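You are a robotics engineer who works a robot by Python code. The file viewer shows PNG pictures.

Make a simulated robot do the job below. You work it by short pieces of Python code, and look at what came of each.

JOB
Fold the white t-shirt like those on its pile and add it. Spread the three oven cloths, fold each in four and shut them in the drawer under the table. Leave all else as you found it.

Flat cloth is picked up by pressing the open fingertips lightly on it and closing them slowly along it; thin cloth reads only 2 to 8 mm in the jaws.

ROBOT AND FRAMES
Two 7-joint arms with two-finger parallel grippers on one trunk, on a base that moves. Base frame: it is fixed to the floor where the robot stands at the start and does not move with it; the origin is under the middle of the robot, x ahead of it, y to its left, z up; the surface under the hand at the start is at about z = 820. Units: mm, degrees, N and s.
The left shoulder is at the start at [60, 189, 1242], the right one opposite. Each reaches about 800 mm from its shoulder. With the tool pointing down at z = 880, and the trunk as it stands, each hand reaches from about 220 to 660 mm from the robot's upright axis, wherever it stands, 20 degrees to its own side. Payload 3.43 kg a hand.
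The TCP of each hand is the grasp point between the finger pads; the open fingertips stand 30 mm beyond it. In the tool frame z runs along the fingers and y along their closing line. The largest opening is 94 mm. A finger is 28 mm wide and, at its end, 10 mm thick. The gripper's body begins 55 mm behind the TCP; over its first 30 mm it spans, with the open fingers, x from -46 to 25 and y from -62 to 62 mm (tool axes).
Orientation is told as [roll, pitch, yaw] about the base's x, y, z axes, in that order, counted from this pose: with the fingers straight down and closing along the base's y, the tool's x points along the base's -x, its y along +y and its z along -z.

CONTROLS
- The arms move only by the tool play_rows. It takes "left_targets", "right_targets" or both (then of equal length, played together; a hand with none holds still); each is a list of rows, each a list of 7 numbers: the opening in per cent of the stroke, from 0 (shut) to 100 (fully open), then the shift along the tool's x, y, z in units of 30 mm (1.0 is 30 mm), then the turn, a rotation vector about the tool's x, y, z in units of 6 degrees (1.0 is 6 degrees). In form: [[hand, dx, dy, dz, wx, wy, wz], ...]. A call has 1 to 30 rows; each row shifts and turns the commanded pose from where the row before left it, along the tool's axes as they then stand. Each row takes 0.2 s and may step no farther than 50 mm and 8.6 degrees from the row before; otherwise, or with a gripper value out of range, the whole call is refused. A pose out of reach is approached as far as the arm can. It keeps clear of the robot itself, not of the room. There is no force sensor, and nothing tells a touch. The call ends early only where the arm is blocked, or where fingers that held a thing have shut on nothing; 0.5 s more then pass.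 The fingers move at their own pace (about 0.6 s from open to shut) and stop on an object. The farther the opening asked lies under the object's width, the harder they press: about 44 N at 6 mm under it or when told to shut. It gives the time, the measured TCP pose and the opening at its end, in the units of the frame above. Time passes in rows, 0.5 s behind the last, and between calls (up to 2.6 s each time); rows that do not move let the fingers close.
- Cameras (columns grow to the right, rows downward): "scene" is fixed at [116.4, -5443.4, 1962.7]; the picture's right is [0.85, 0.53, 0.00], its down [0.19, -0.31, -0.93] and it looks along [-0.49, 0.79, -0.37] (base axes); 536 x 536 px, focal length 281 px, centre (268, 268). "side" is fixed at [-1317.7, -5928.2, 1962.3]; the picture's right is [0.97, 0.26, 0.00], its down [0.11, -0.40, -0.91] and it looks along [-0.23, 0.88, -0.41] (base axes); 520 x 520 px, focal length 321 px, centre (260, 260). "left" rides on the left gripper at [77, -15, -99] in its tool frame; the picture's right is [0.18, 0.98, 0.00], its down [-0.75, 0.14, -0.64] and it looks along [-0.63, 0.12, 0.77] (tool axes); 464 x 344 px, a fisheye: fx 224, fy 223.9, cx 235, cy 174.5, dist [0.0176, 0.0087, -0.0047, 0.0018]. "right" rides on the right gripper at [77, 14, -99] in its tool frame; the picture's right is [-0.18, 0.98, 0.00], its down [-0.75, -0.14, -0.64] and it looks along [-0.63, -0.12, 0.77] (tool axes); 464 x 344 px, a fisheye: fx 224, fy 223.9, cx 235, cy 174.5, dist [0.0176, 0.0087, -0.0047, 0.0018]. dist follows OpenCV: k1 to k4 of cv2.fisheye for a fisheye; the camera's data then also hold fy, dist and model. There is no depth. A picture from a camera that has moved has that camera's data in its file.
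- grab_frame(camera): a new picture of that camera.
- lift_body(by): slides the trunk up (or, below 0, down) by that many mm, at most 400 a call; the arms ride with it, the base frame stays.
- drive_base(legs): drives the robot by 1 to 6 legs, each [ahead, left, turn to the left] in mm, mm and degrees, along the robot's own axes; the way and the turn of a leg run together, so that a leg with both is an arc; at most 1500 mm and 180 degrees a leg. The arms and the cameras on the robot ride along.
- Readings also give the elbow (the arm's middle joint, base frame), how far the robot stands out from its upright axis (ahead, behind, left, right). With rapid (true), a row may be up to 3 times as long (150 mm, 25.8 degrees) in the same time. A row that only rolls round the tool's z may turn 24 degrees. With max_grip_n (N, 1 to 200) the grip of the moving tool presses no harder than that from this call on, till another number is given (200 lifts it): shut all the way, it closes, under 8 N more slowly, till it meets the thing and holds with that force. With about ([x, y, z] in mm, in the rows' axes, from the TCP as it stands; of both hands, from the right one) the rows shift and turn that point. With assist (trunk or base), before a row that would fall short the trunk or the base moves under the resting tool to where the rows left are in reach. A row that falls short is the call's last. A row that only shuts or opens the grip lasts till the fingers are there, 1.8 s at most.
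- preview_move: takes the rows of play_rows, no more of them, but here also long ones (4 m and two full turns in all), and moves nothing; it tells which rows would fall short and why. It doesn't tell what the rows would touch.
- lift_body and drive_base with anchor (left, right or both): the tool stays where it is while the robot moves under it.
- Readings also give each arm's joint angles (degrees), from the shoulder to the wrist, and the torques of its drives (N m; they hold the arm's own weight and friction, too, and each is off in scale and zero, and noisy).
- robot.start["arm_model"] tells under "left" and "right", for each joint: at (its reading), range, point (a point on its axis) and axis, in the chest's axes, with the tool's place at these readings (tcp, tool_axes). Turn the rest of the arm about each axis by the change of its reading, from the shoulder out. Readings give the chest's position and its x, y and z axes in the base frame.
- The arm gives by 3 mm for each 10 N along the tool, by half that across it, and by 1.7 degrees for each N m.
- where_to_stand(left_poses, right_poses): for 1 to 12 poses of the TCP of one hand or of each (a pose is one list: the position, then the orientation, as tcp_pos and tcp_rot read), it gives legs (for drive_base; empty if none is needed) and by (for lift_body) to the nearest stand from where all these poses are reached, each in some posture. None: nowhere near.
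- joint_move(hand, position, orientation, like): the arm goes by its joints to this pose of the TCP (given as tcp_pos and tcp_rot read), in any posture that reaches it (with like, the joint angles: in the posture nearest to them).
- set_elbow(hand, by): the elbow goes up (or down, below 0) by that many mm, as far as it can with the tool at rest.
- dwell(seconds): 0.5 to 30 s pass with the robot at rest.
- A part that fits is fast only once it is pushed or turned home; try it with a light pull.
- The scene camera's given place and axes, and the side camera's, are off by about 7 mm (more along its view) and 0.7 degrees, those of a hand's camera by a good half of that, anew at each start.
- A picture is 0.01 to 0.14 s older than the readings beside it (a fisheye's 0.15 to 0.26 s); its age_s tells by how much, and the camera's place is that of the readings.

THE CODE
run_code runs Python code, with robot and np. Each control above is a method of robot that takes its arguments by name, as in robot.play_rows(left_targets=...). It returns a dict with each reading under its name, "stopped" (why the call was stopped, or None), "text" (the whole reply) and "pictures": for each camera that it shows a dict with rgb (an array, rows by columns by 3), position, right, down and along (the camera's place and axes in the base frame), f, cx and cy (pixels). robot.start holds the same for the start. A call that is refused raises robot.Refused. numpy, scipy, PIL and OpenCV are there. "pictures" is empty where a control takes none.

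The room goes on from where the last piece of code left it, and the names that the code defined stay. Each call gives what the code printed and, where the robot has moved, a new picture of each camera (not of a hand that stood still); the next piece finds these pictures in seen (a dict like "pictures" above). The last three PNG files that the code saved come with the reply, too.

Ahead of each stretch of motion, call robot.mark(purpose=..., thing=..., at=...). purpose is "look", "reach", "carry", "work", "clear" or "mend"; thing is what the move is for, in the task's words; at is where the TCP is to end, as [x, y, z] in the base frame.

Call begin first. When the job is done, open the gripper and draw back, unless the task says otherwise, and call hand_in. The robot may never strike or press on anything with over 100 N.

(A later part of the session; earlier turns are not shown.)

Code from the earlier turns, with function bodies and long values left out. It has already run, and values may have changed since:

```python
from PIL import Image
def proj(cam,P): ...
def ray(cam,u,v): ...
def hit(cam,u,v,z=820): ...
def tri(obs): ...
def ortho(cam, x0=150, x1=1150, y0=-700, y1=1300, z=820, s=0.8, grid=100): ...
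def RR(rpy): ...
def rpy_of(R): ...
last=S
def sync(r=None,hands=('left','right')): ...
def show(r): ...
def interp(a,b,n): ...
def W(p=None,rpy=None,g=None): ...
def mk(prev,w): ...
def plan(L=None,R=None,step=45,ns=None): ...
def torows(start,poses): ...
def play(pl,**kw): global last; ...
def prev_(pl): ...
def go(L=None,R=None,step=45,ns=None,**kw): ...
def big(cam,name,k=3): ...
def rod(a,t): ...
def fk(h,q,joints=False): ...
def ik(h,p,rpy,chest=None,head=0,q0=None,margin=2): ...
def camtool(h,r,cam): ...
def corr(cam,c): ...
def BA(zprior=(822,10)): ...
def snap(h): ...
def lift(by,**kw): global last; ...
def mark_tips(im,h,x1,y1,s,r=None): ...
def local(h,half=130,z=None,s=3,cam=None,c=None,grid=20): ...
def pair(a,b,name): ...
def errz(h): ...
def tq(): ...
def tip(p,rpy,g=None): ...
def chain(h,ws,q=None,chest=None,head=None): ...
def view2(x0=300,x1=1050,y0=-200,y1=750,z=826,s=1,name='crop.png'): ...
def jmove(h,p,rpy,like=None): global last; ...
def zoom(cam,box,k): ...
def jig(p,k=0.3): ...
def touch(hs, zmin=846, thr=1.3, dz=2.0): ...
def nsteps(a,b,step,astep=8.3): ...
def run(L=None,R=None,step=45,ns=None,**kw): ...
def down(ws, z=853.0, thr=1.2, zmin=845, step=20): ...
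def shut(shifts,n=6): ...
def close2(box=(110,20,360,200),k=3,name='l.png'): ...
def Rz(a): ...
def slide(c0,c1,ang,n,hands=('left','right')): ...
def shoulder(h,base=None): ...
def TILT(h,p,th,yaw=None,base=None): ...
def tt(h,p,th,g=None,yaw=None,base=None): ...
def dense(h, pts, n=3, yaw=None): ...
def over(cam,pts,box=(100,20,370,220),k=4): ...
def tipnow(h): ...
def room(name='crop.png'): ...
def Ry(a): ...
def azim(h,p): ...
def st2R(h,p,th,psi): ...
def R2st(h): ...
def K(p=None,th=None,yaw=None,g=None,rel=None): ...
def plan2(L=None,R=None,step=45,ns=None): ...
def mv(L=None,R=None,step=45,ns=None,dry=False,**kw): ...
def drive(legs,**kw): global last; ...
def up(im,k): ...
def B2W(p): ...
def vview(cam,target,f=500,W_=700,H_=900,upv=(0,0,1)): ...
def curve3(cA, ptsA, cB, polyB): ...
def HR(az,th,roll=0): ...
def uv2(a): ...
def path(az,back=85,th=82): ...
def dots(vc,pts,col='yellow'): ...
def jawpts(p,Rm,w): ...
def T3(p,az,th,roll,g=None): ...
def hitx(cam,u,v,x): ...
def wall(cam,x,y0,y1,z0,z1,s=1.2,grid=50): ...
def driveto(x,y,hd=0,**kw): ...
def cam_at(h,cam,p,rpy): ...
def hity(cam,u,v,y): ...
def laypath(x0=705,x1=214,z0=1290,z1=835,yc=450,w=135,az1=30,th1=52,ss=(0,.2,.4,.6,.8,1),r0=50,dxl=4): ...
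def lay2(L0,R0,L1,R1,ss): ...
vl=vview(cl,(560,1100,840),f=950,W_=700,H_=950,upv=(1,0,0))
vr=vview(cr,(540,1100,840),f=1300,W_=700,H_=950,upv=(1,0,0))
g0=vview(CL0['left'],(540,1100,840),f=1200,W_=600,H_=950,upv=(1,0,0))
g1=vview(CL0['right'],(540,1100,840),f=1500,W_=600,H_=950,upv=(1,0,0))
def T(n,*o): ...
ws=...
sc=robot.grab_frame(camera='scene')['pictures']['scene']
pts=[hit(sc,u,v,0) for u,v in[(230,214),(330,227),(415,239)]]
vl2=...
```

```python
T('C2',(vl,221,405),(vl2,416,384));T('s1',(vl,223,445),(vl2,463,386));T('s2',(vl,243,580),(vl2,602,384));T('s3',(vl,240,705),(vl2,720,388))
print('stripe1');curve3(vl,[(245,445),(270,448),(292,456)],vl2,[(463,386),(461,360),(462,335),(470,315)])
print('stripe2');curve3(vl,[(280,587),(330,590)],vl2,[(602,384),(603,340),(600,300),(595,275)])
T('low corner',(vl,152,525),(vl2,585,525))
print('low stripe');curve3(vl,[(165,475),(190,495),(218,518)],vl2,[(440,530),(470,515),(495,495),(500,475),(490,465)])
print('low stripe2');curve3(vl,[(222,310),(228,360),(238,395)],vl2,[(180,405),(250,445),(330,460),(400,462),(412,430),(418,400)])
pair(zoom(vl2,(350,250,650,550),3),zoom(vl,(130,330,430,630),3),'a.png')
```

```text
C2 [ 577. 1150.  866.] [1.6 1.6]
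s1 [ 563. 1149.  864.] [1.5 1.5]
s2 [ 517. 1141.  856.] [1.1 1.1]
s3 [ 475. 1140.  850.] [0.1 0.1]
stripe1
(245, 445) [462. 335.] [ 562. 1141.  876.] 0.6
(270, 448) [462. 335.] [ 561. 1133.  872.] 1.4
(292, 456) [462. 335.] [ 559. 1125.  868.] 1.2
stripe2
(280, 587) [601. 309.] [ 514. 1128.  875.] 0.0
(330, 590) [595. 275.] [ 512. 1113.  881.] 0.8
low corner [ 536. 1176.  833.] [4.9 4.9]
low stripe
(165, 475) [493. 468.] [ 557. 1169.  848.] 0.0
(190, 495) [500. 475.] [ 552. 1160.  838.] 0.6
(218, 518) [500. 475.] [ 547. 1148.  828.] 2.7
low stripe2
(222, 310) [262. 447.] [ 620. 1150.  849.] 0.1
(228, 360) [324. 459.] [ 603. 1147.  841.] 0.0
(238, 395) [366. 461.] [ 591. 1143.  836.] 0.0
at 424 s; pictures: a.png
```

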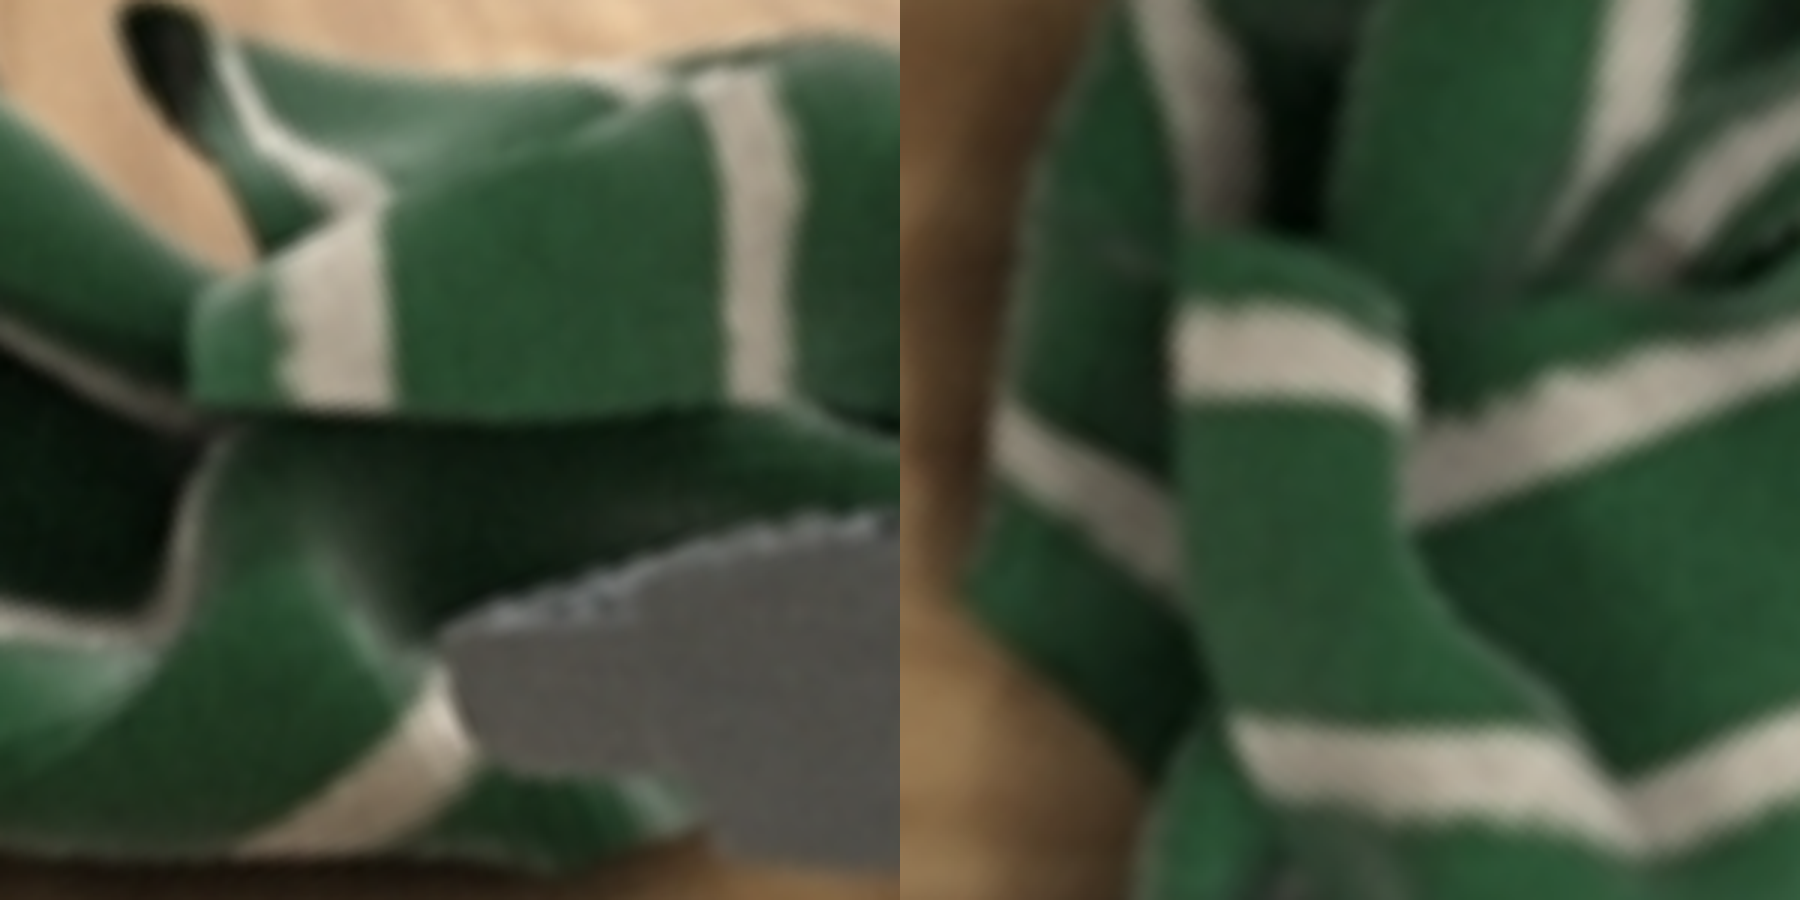

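```python
G=np.array([562,1125,867.]);RG=HR(-80,70,-90);u=RG[:,2]
run(L=[tip(G-50*u,RG,37),tip(G,RG,37)],step=[25,14])
cl=snap('left');v=vview(cl,(565,1135,865),f=700,W_=900,H_=750)
pair(Image.fromarray(v['rgb']),up(cl['rgb'],2),'a.png')
```

```text
6 rows: every row is in reach
t 425.9 stopped None base [129.0, 947.1, 0.1] trunk [-816.0, 174.0]
  left [556.6, 1155.0, 877.4] [70.1, -0.1, -169.9] gap 35.1 err [-0.5  2.2  0.1] q [31.9, 72.3, 40.2, 51.7, -116.2, -76.5, -74.9]
  right [430.2, 992.2, 985.0] [-0.2, -0.1, -95.0] gap 28.9 err [0.2 2.2 0. ] q [-43.9, 32.3, 21.3, 112.0, 0.5, 14.6, 138.4]
at 426 s; pictures: scene, left, side, a.png
```

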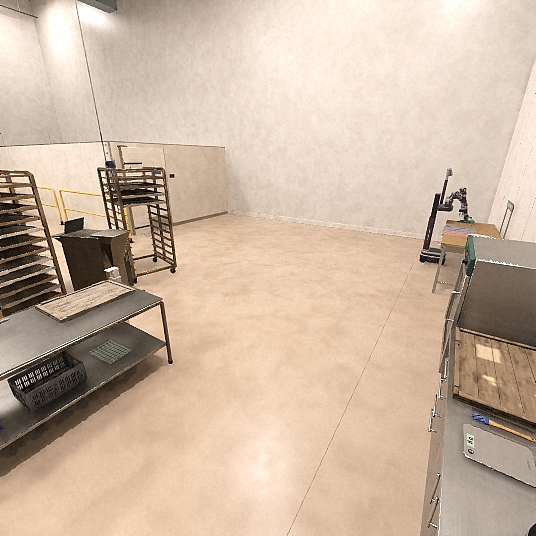

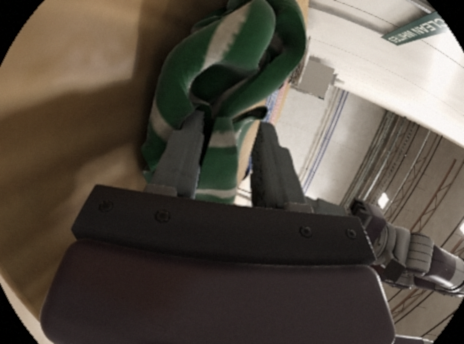

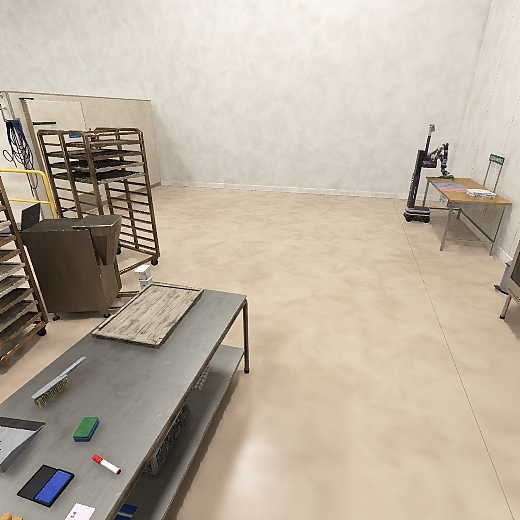

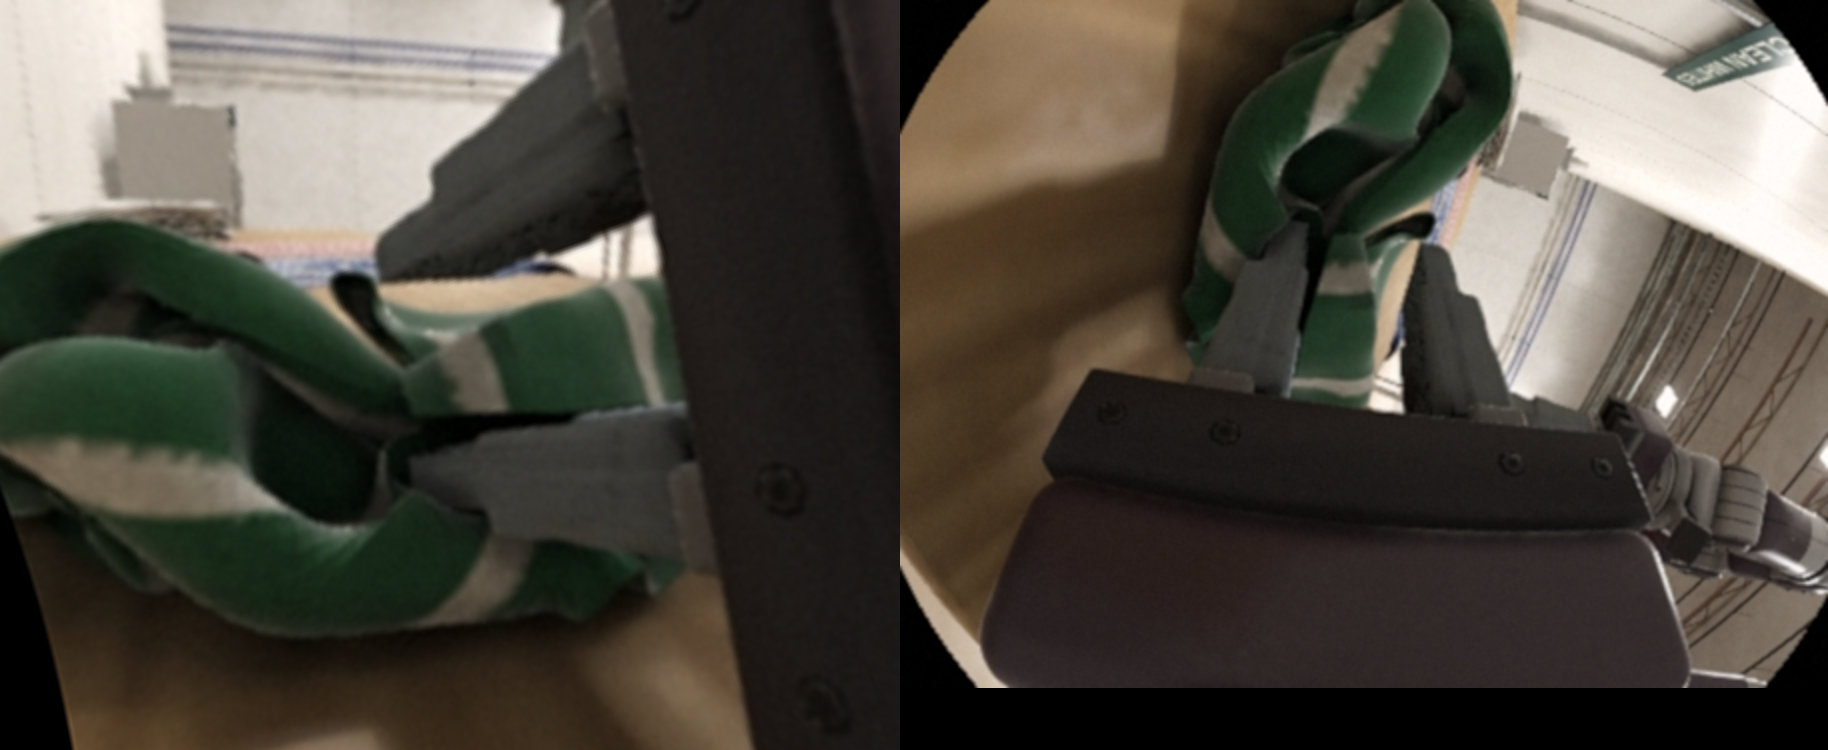

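```python
print([np.round(proj(v,np.array(p,float))) for p in[(577,1150,866),(563,1149,864),(517,1141,856)]])
print(np.round(hitx(v,410,412,577)),np.round(hitx(v,483,412,563)),np.round(hitx(v,655,402,517)),tipnow('left'))
# depth from the 47 mm between stripes 1 and 2 and the 14 mm to the corner
d0,d1,d2=ray(v,410,412),ray(v,483,412),ray(v,655,402)
for s in(130,140,150,160):
    p1=v['position']+s*d1
    t=np.linspace(s,s+60,200);q=v['position']+t[:,None]*d2;i=np.argmin(abs(np.linalg.norm(q-p1,axis=1)-47));print(s,np.round(p1),np.round(q[i]),round(np.linalg.norm(q[i]-p1)))
```

```text
[array([416., 395.]), array([485., 397.]), array([660., 402.])]
[ 577. 1146.  862.] [ 563. 1148.  861.] [ 517. 1139.  855.] [ 562. 1125.  867.]
130 [ 565. 1152.  862.] [ 519. 1142.  856.] 47
140 [ 561. 1143.  859.] [ 515. 1136.  854.] 47
150 [ 557. 1135.  856.] [ 511. 1131.  852.] 47
160 [ 554. 1126.  853.] [ 507. 1126.  850.] 47
at 426 s; pictures: none, as the robot has not moved
```

```python
go(L=[tip(G+3*u,RG,0)],ns=[5])
c1=snap('left')
assert last['left_finger_gap']>1.0
robot.mark(purpose='reach',thing='green oven cloth',at=[420,1135,853])
run(L=[T3((566,1135,900),-70,68,-90),T3((572,1140,915),-68,66,-90)],R=[tip((425,1060,920),[0,0,-100],30),tip((420,1125,885),[0,0,-104],30)],step=28)
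cl,cr=snap('left'),snap('right')
pair(up(c1['rgb'],2),up(cl['rgb'],2),'b.png')
pair(local('right',half=90,z=825,s=4,cam=cr),up(cr['rgb'],2),'a.png')
```

```text
t 433.5 stopped None base [129.0, 947.1, 0.1] trunk [-816.0, 174.0]
  left [557.2, 1151.5, 876.6] [70.2, -0.1, -169.9] gap 2.4 err [-0.4  1.5  0.4] q [31.4, 72.3, 40.3, 51.7, -115.6, -76.4, -75.0]
  right [430.3, 992.3, 985.0] [-0.3, -0.1, -95.0] gap 28.9 err [0.3 2.3 0. ] q [-43.9, 32.3, 21.3, 112.0, 0.5, 14.6, 138.3]
6 rows: every row is in reach
t 435.8 stopped None base [129.0, 947.1, 0.1] trunk [-816.0, 174.0]
  left [561.5, 1167.1, 927.6] [66.4, -0.1, -158.1] gap 2.4 err [-0.2  1.7  0.4] q [34.0, 53.7, 48.6, 66.2, -106.6, -69.2, -78.0]
  right [420.8, 1126.7, 915.3] [0.0, -0.1, -103.8] gap 28.9 err [0.8 1.7 0.3] q [-57.7, 54.9, 15.7, 85.4, 0.0, 23.8, 161.5]
at 436 s; pictures: scene, right, left, side, b.png, a.png
```

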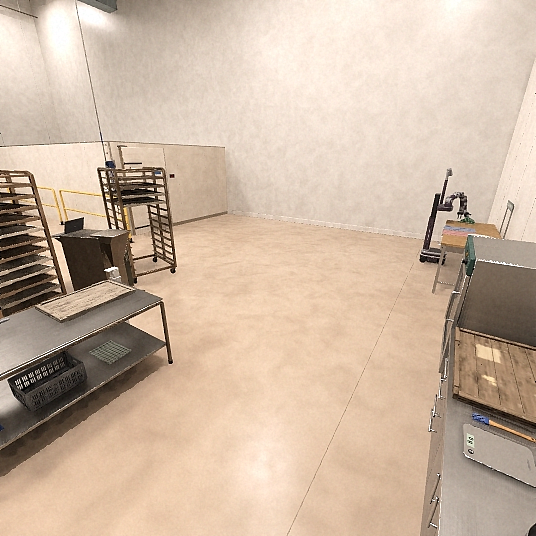

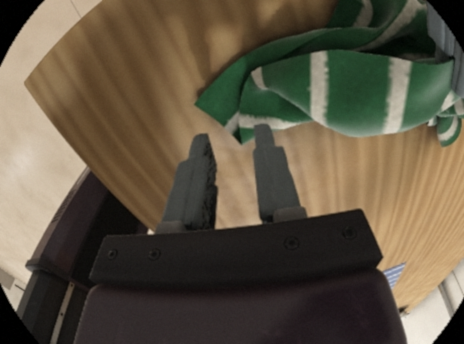

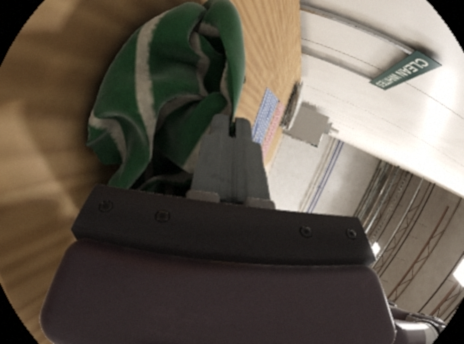

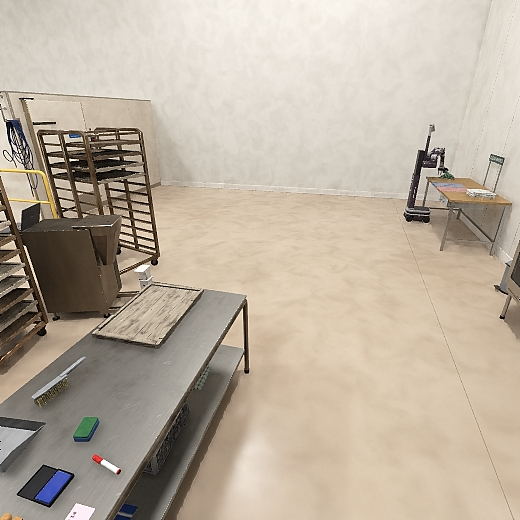

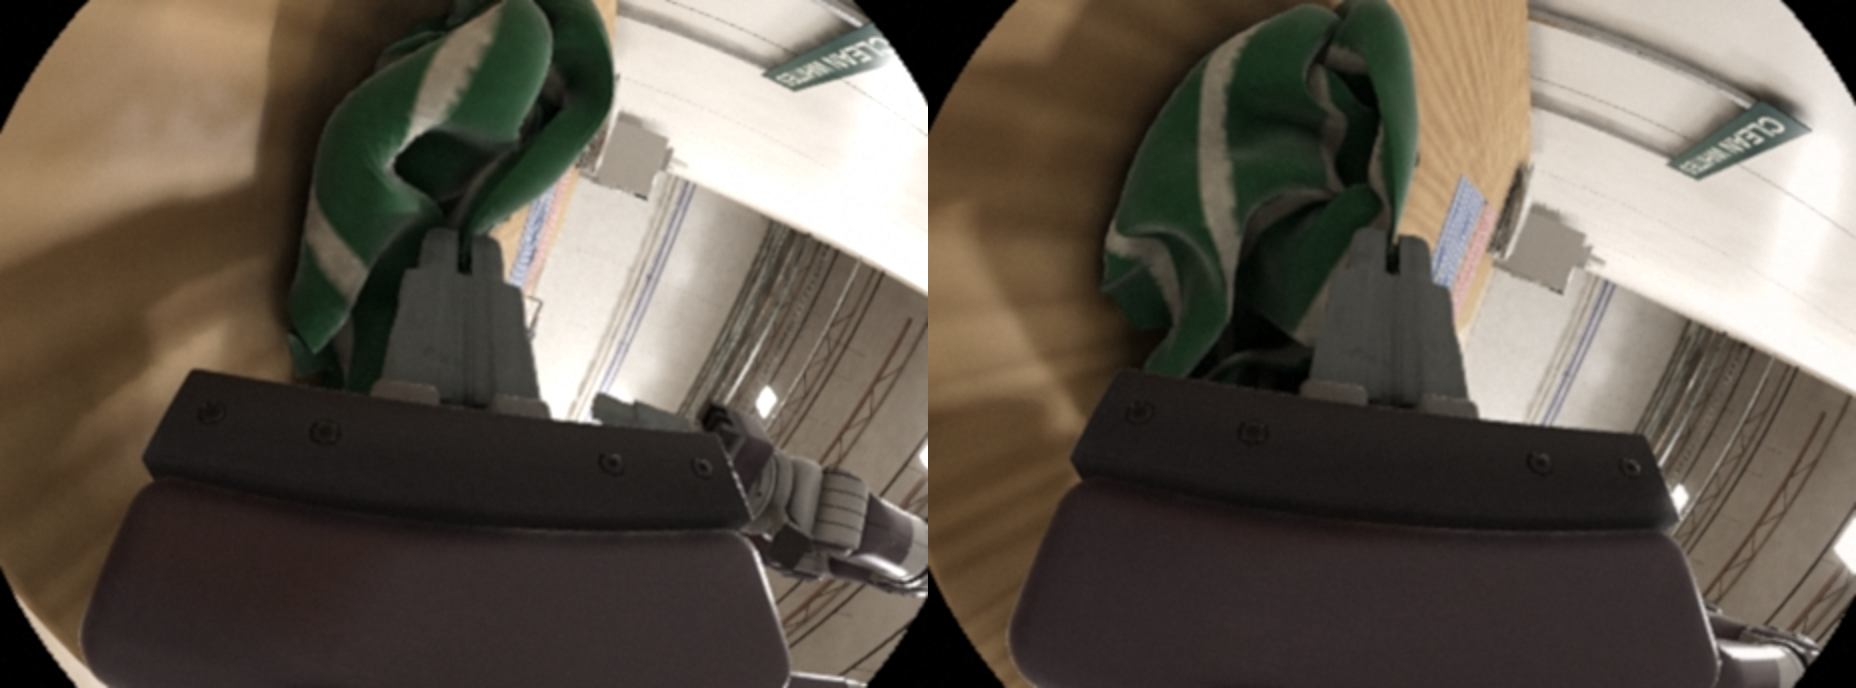

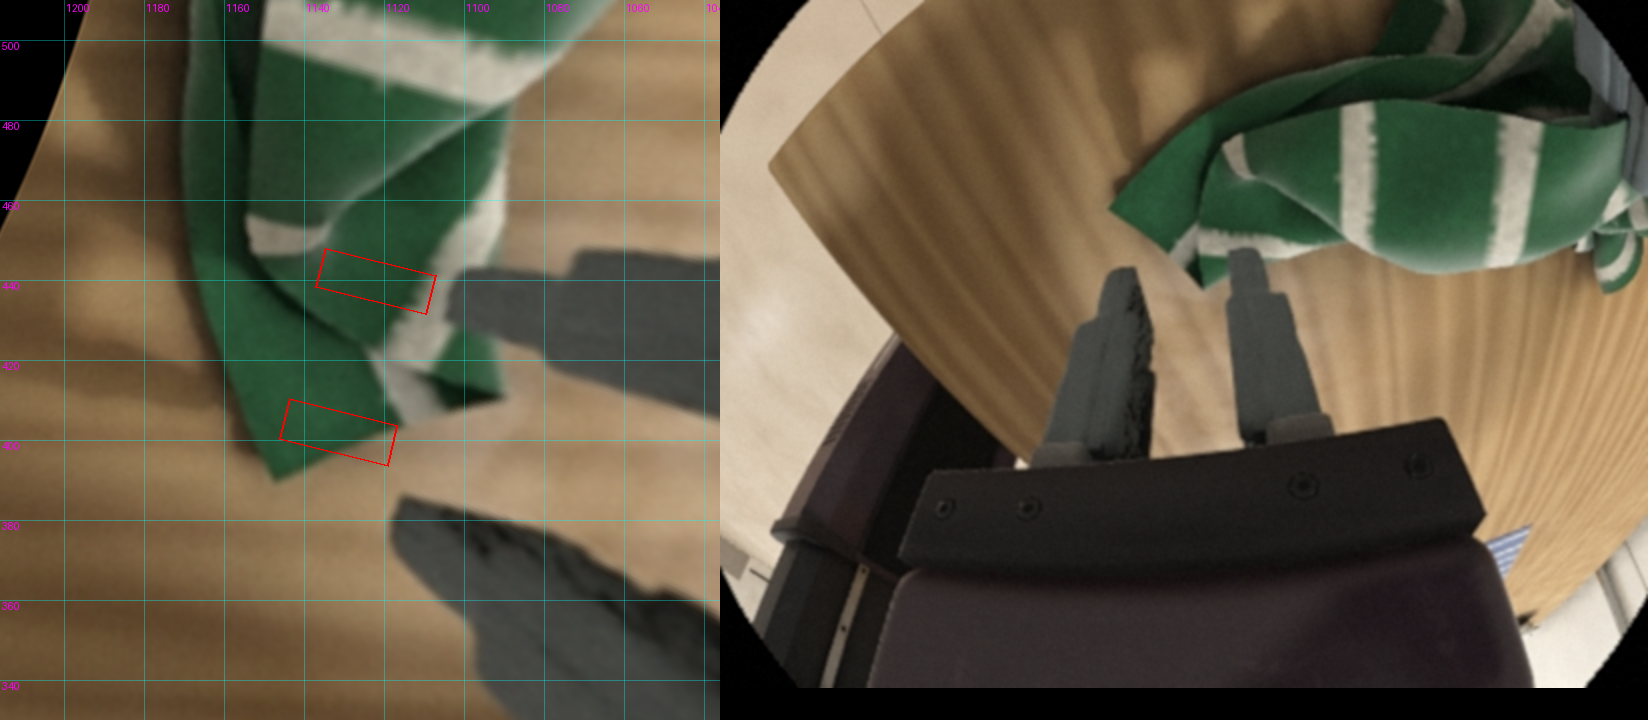

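```python
uv=proj(cr,np.array([510.8-481/4,1216.7-275/4,825]));print(uv)
T('C1',(cr,194.8,104),(vr,290,843));T('C1',(cr,194.8,104),(g1,203,941));T('C1',(cr,194.8,104),(g0,143,926))
zoom(cr,(170,50,290,160),8).save('a.png')
```

```text
[194.73120811 103.39802122]
C1 [ 394. 1148.  827.] [2.8 2.8]
C1 [ 395. 1149.  833.] [2.6 2.6]
C1 [ 394. 1148.  831.] [1.9 1.9]
at 436 s; pictures: a.png
```

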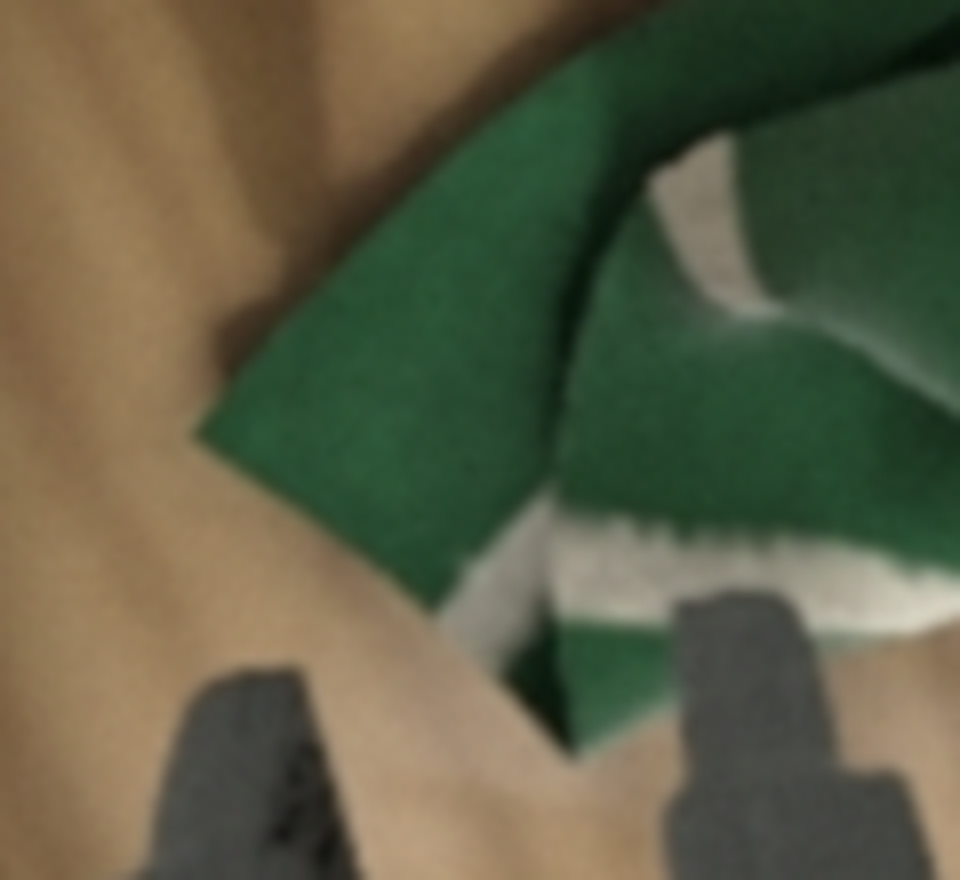

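```python
down({'right':((405,1141),[0,0,-107],35)},z=851.5,thr=2.0)
c1=snap('right');im1=local('right',half=70,z=825,s=5,cam=c1)
pair(im1,zoom(c1,(170,70,300,190),6),'a.png')
```

```text
t 437.1 stopped None base [129.0, 947.1, 0.1] trunk [-816.0, 174.0]
  left [560.5, 1166.6, 927.9] [66.4, 0.0, -158.1] gap 2.4 err [-1.2  1.2  0.7] q [34.0, 54.0, 48.5, 66.0, -106.6, -69.2, -77.9]
  right [405.8, 1142.8, 857.1] [0.4, -0.1, -107.1] gap 31.9 err [0.8 1.8 5.6] q [-60.7, 65.3, 15.8, 76.9, -1.2, 21.9, 168.8]
at 437 s; pictures: scene, right, side, a.png
```

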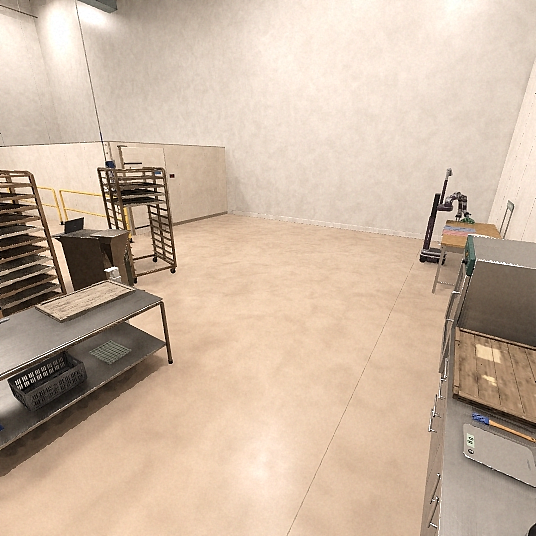

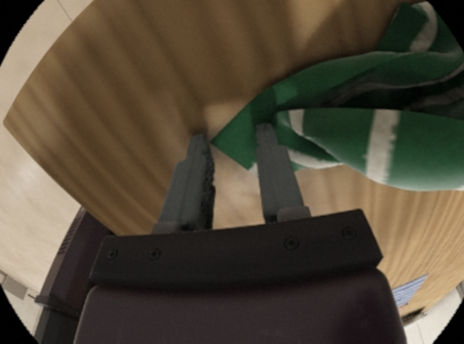

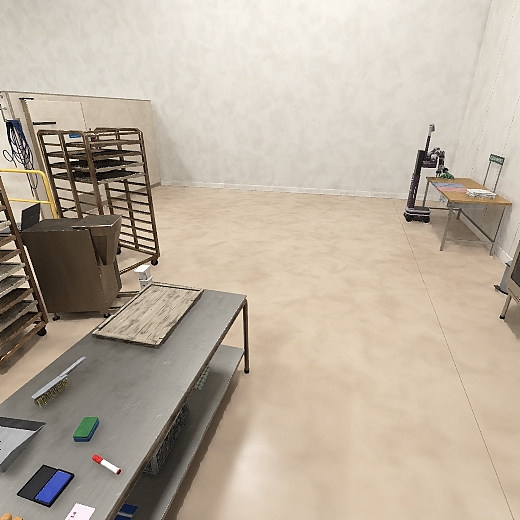

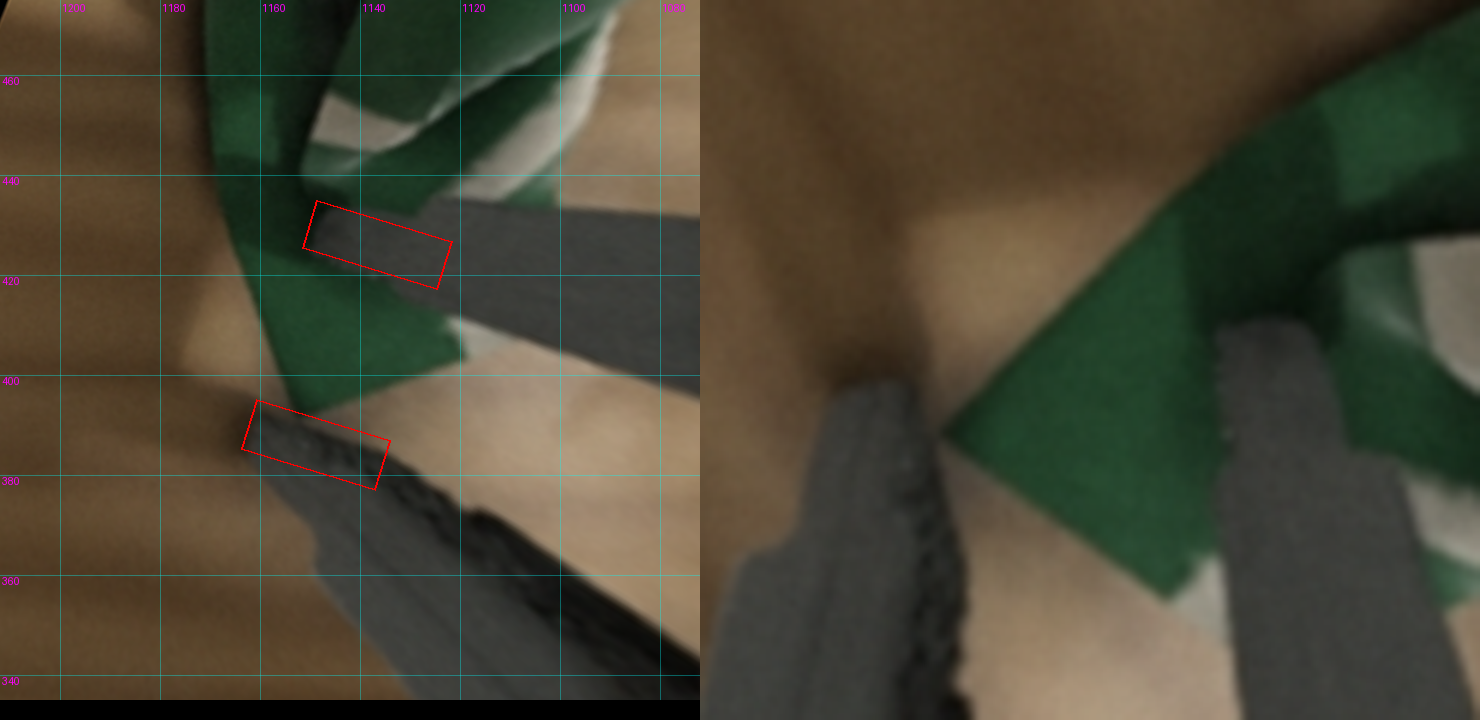

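```python
p=tipnow('right');print(p)
for th in(0,4,6):
    chain('right',[T3(p,-17,th,-90)])
    chain('right',[T3(p,-12,th,-90)])
```

```text
[ 405.  1141.   821.5]
right [ 405. 1141.  852.] [   0.    0. -107.] 0.0 [-60.  66.  16.  76.   0.  22. 167.]
right [ 405. 1141.  852.] [   0.    0. -102.] 0.0 [-60.  66.  16.  76.   0.  22. 162.]
right [ 403. 1142.  851.] [   4.    0. -107.] 8.8 [-61.  49.  81.   4.  -4.  45. 170.]
right [ 403. 1141.  851.] [   4.    0. -102.] 0.0 [-62.  48.  65.  32.  -7.  34. 170.]
right [ 402. 1142.  851.] [   6.    0. -107.] 16.8 [-61.  49.  82.   4.  -5.  45. 170.]
right [ 402. 1142.  851.] [   6.    0. -102.] 3.5 [-63.  48.  83.   4.  -7.  44. 170.]
at 437 s; pictures: none, as the robot has not moved
```

```python
go(R=[W((404,1143,861),g=28),W((404.5,1147,859),g=25),W((404.5,1147,851.5))],step=8)
c1=snap('right');im1=local('right',half=70,z=825,s=5,cam=c1)
shut({'right':[8,-2.5]})
c2=snap('right')
pair(im1,zoom(c2,(170,70,300,190),6),'a.png')
```

```text
t 438.9 stopped None base [128.9, 947.1, 0.1] trunk [-816.0, 174.0]
  left [560.1, 1167.1, 928.4] [66.0, -0.1, -158.1] gap 2.4 err [-1.6  1.7  1.2] q [33.9, 53.5, 48.6, 66.3, -106.7, -68.8, -77.8]
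  right [404.6, 1149.1, 856.8] [0.7, -0.1, -107.1] gap 23.9 err [0.1 2.1 5.3] q [-61.3, 65.9, 15.4, 75.8, -1.8, 22.8, 170.0]
t 440.6 stopped None base [128.9, 947.2, 0.1] trunk [-816.0, 174.0]
  left [560.9, 1167.4, 927.9] [66.0, -0.1, -158.1] gap 2.4 err [-0.8  2.   0.7] q [33.8, 53.7, 48.5, 66.1, -106.7, -68.8, -77.7]
  right [412.2, 1147.9, 857.0] [0.0, 0.3, -107.2] gap 0.0 err [-0.3  3.4  5.8] q [-60.0, 66.1, 15.2, 75.4, 0.3, 23.0, 166.9]
at 441 s; pictures: scene, right, side, a.png
```

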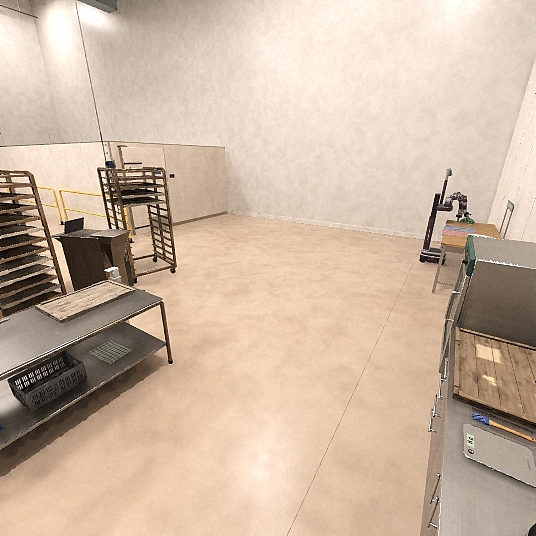

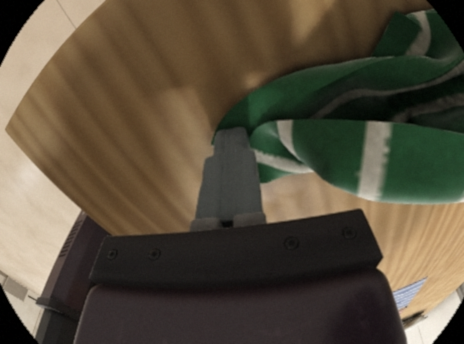

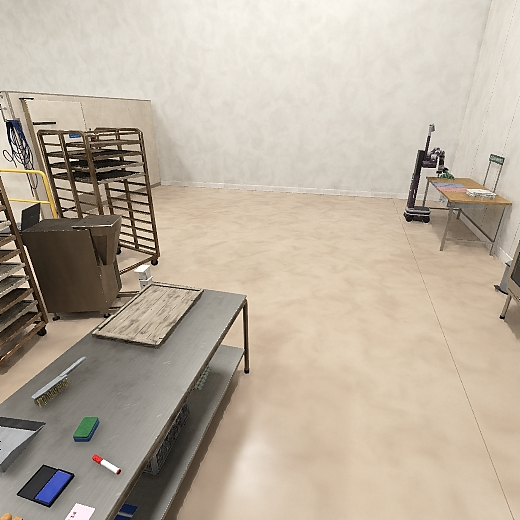

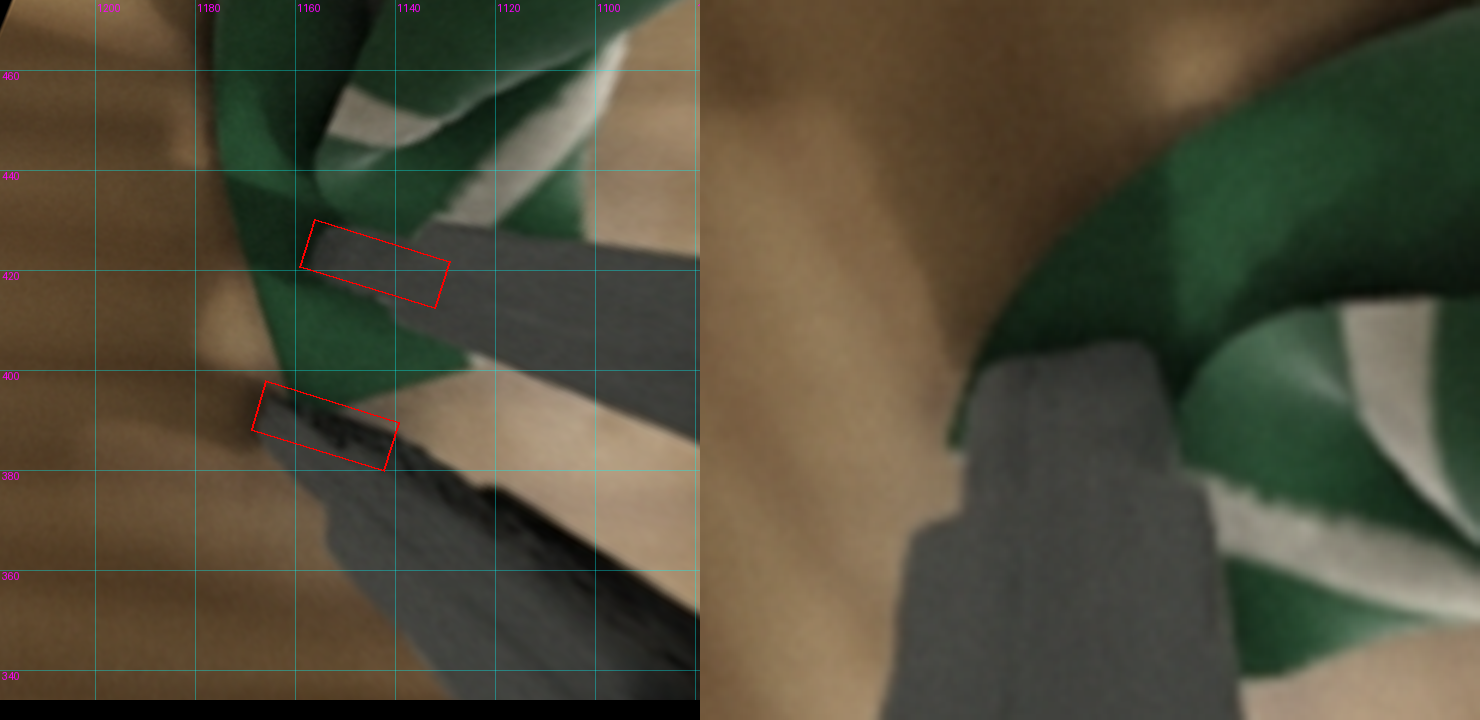

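```python
robot.mark(purpose='mend',thing='green oven cloth',at=[425,1148,853])
run(L=[T3((571,1137,922),-67,66,-90),T3((568,1108,975),-55,66,-90)],R=[W((412,1144,880),g=10),W((414,1138,908),g=32)],step=25)
cl,cr=snap('left'),snap('right')
pair(local('right',half=90,z=825,s=4,cam=cr),up(cr['rgb'],2),'a.png')
```

```text
5 rows: every row is in reach
t 442.3 stopped None base [129.0, 947.1, 0.1] trunk [-816.0, 174.0]
  left [553.9, 1135.2, 987.7] [67.0, -0.5, -147.6] gap 2.4 err [1.6 4.8 0.5] q [30.7, 34.2, 57.5, 83.1, -90.6, -66.9, -83.9]
  right [412.9, 1137.1, 908.8] [0.8, 3.0, -107.1] gap 30.0 err [-1.1 -0.9  0.8] q [-59.4, 54.5, 17.6, 85.4, -0.3, 19.2, 166.7]
at 442 s; pictures: scene, right, left, side, a.png
```

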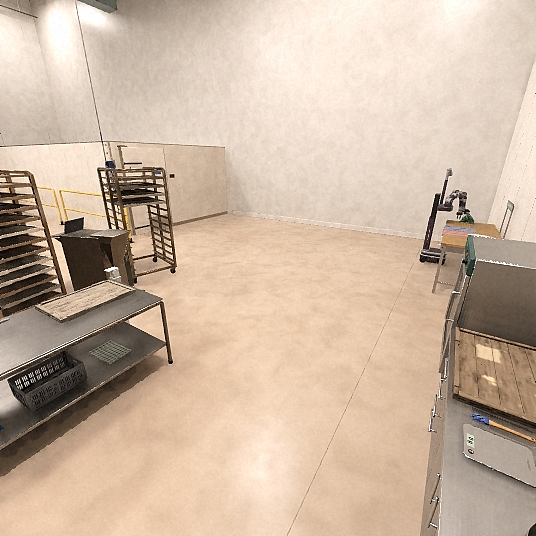

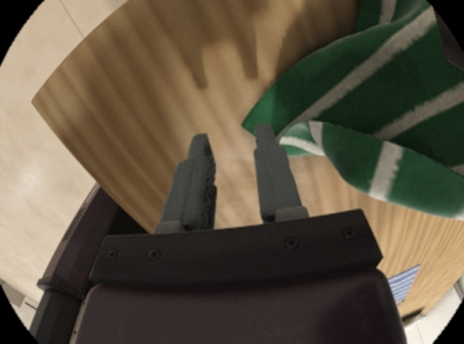

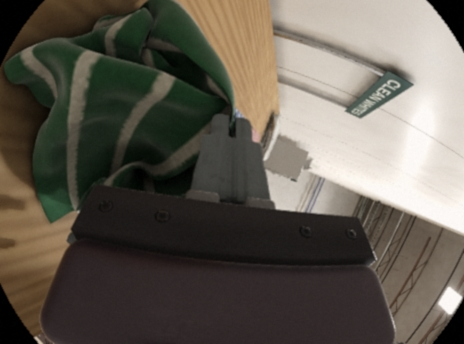

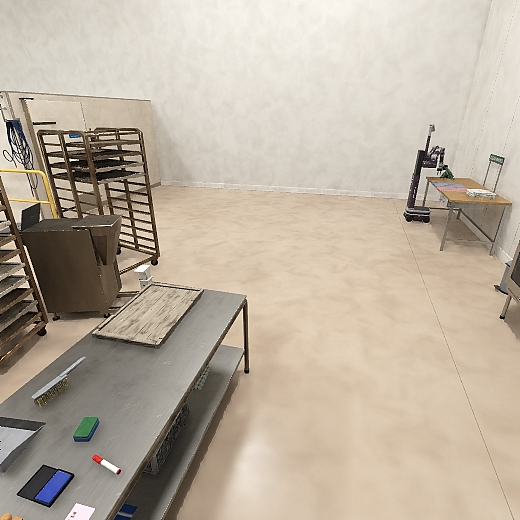

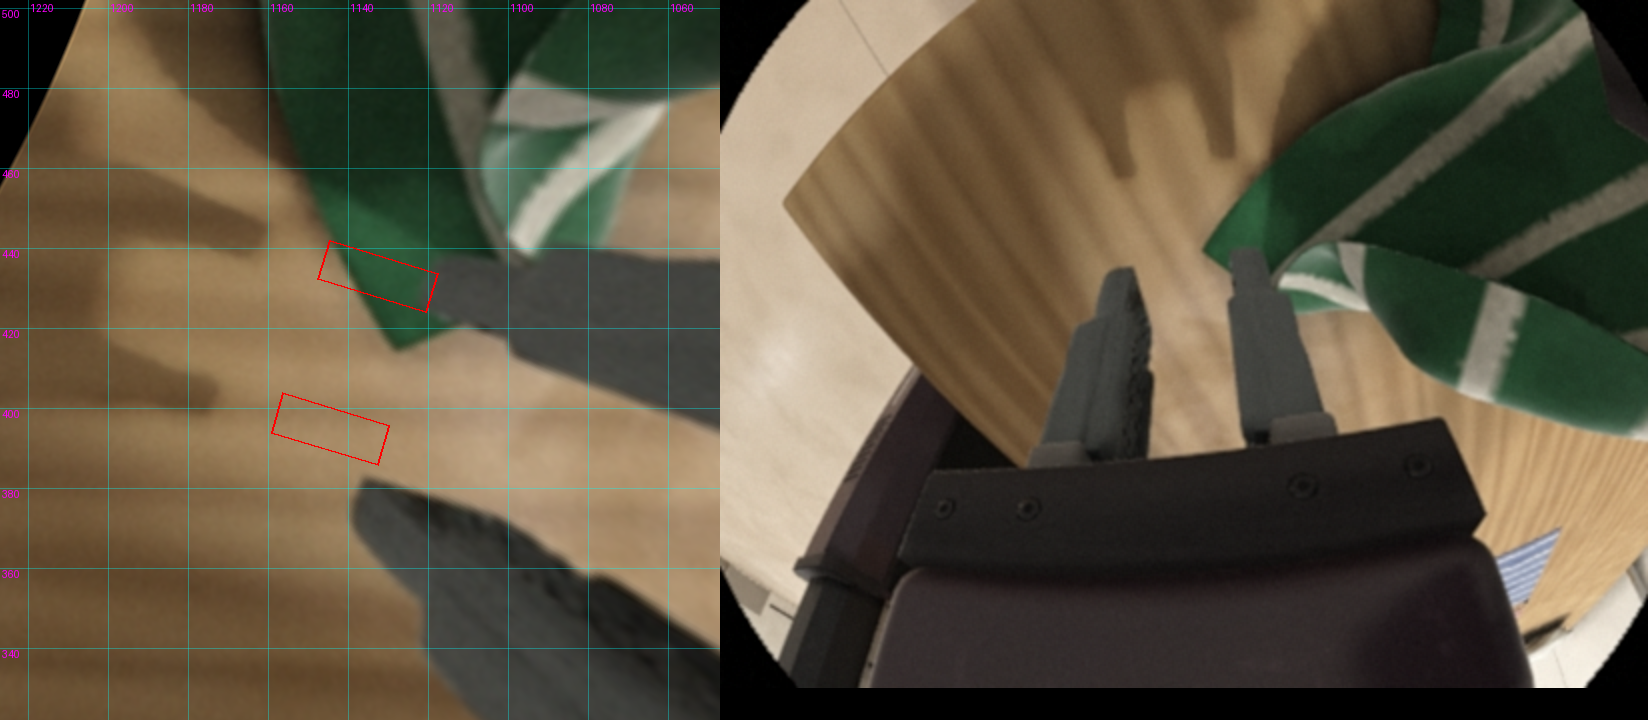

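```python
print(last['left_joint torques'],last['right_joint torques'])
run(L=[T3((575,1095,970),-78,66,-90),T3((560,1045,965),-97,66,-90)],R=[W((412,1128,908),[0,0,-100]),W((420,1118,905),[0,0,-90])],step=25)
cl,cr=snap('left'),snap('right')
pair(local('right',half=90,z=825,s=4,cam=cr),up(cr['rgb'],2),'a.png')
```

```text
[-3.23, -11.66, -3.9, 3.33, -0.64, -1.72, 0.23] [0.47, -16.35, -11.1, -7.14, -0.03, -0.89, -0.09]
6 rows: every row is in reach
t 443.9 stopped None base [129.0, 947.1, 0.1] trunk [-816.0, 174.0]
  left [563.2, 1073.9, 977.7] [66.0, 0.0, 173.0] gap 2.4 err [-0.1  1.7  0.5] q [17.1, 51.1, 41.8, 65.1, -120.9, -76.2, -69.5]
  right [421.2, 1119.3, 905.0] [-0.1, -0.2, -90.1] gap 30.0 err [1.2 1.3 0. ] q [-57.3, 55.2, 17.5, 84.9, -0.3, 22.4, 147.7]
at 444 s; pictures: scene, right, left, side, a.png
```

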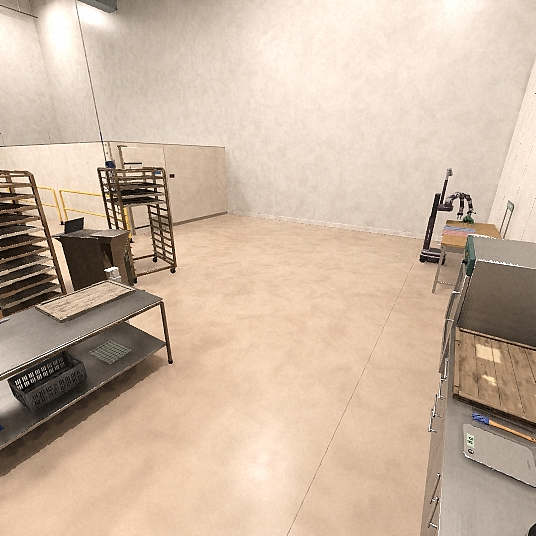

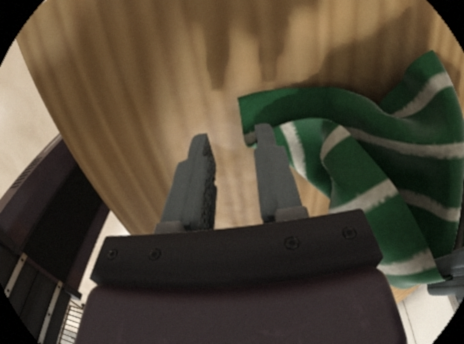

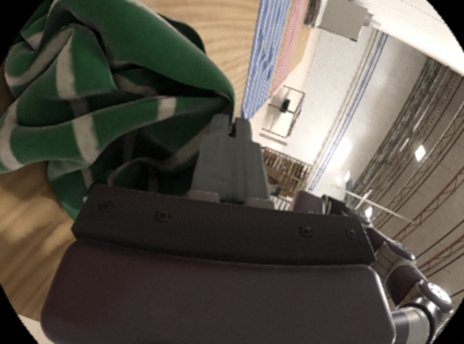

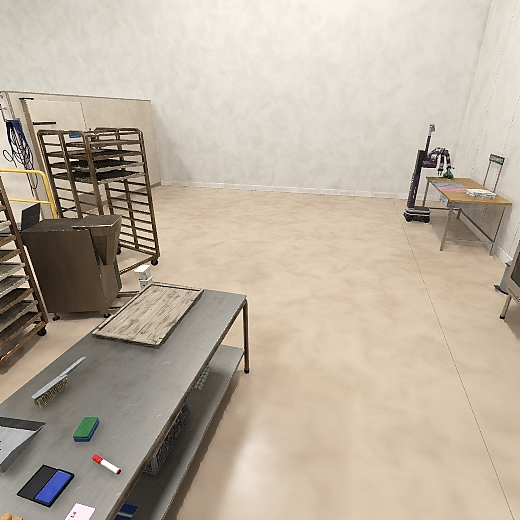

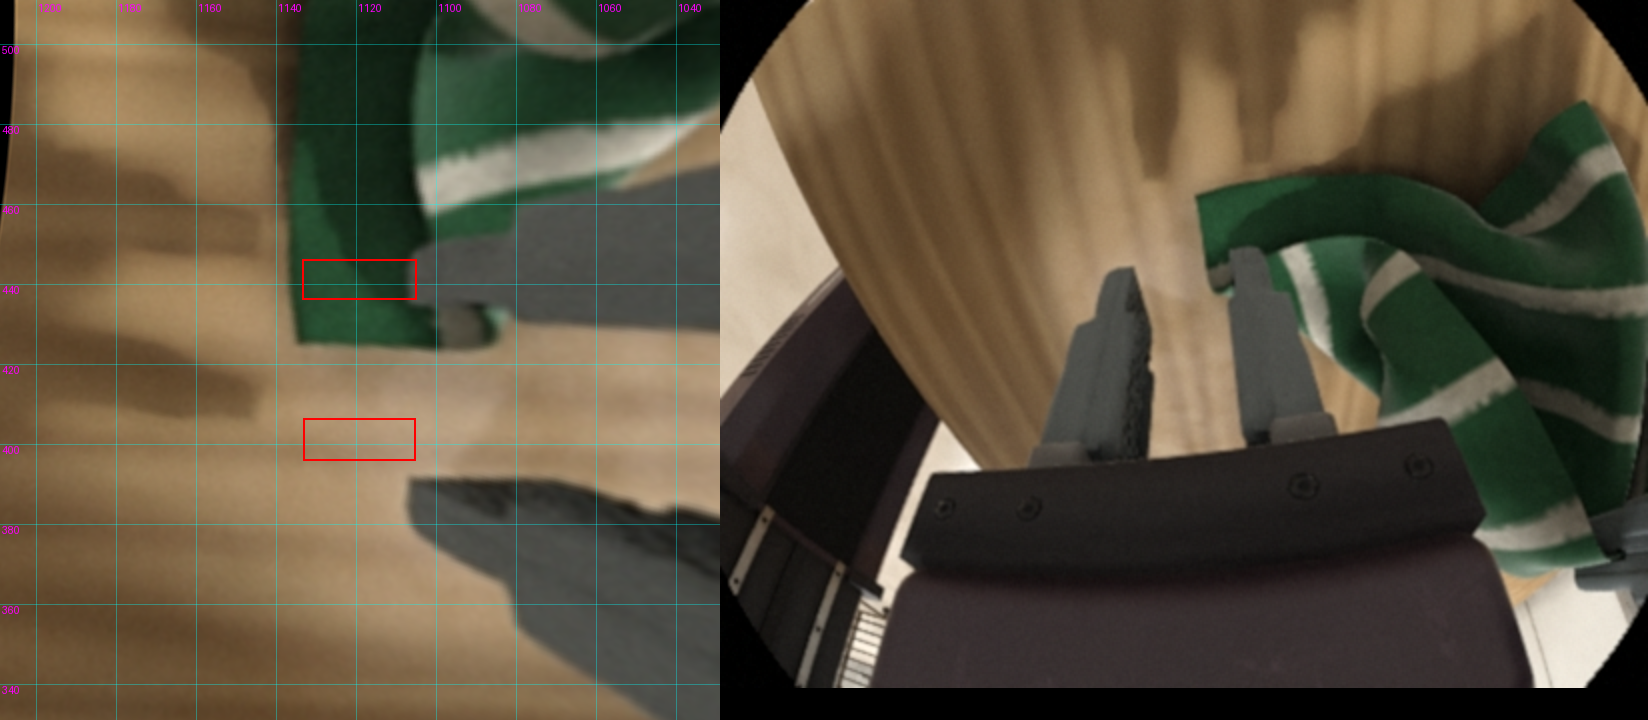

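```python
robot.mark(purpose='reach',thing='green oven cloth',at=[447,1129,853])
run(L=[T3((582,1048,945),-104,66,-90)],R=[W((446,1127,885),[0,0,-88],30)],step=20)
cr=snap('right');im0=local('right',half=70,z=825,s=5,cam=cr)
pair(im0,up(cr['rgb'],2),'a.png')
```

```text
2 rows: every row is in reach
t 445.0 stopped None base [129.0, 947.1, 0.1] trunk [-816.0, 174.0]
  left [587.9, 1076.4, 957.9] [66.0, -0.1, 165.9] gap 2.4 err [-0.7  1.8  0.7] q [15.1, 63.2, 33.8, 53.4, -126.5, -82.2, -64.2]
  right [446.2, 1128.4, 884.9] [0.1, -0.3, -87.9] gap 30.0 err [ 0.2  1.4 -0.1] q [-55.3, 61.5, 15.5, 77.9, -0.7, 25.1, 143.8]
at 445 s; pictures: scene, right, left, side, a.png
```

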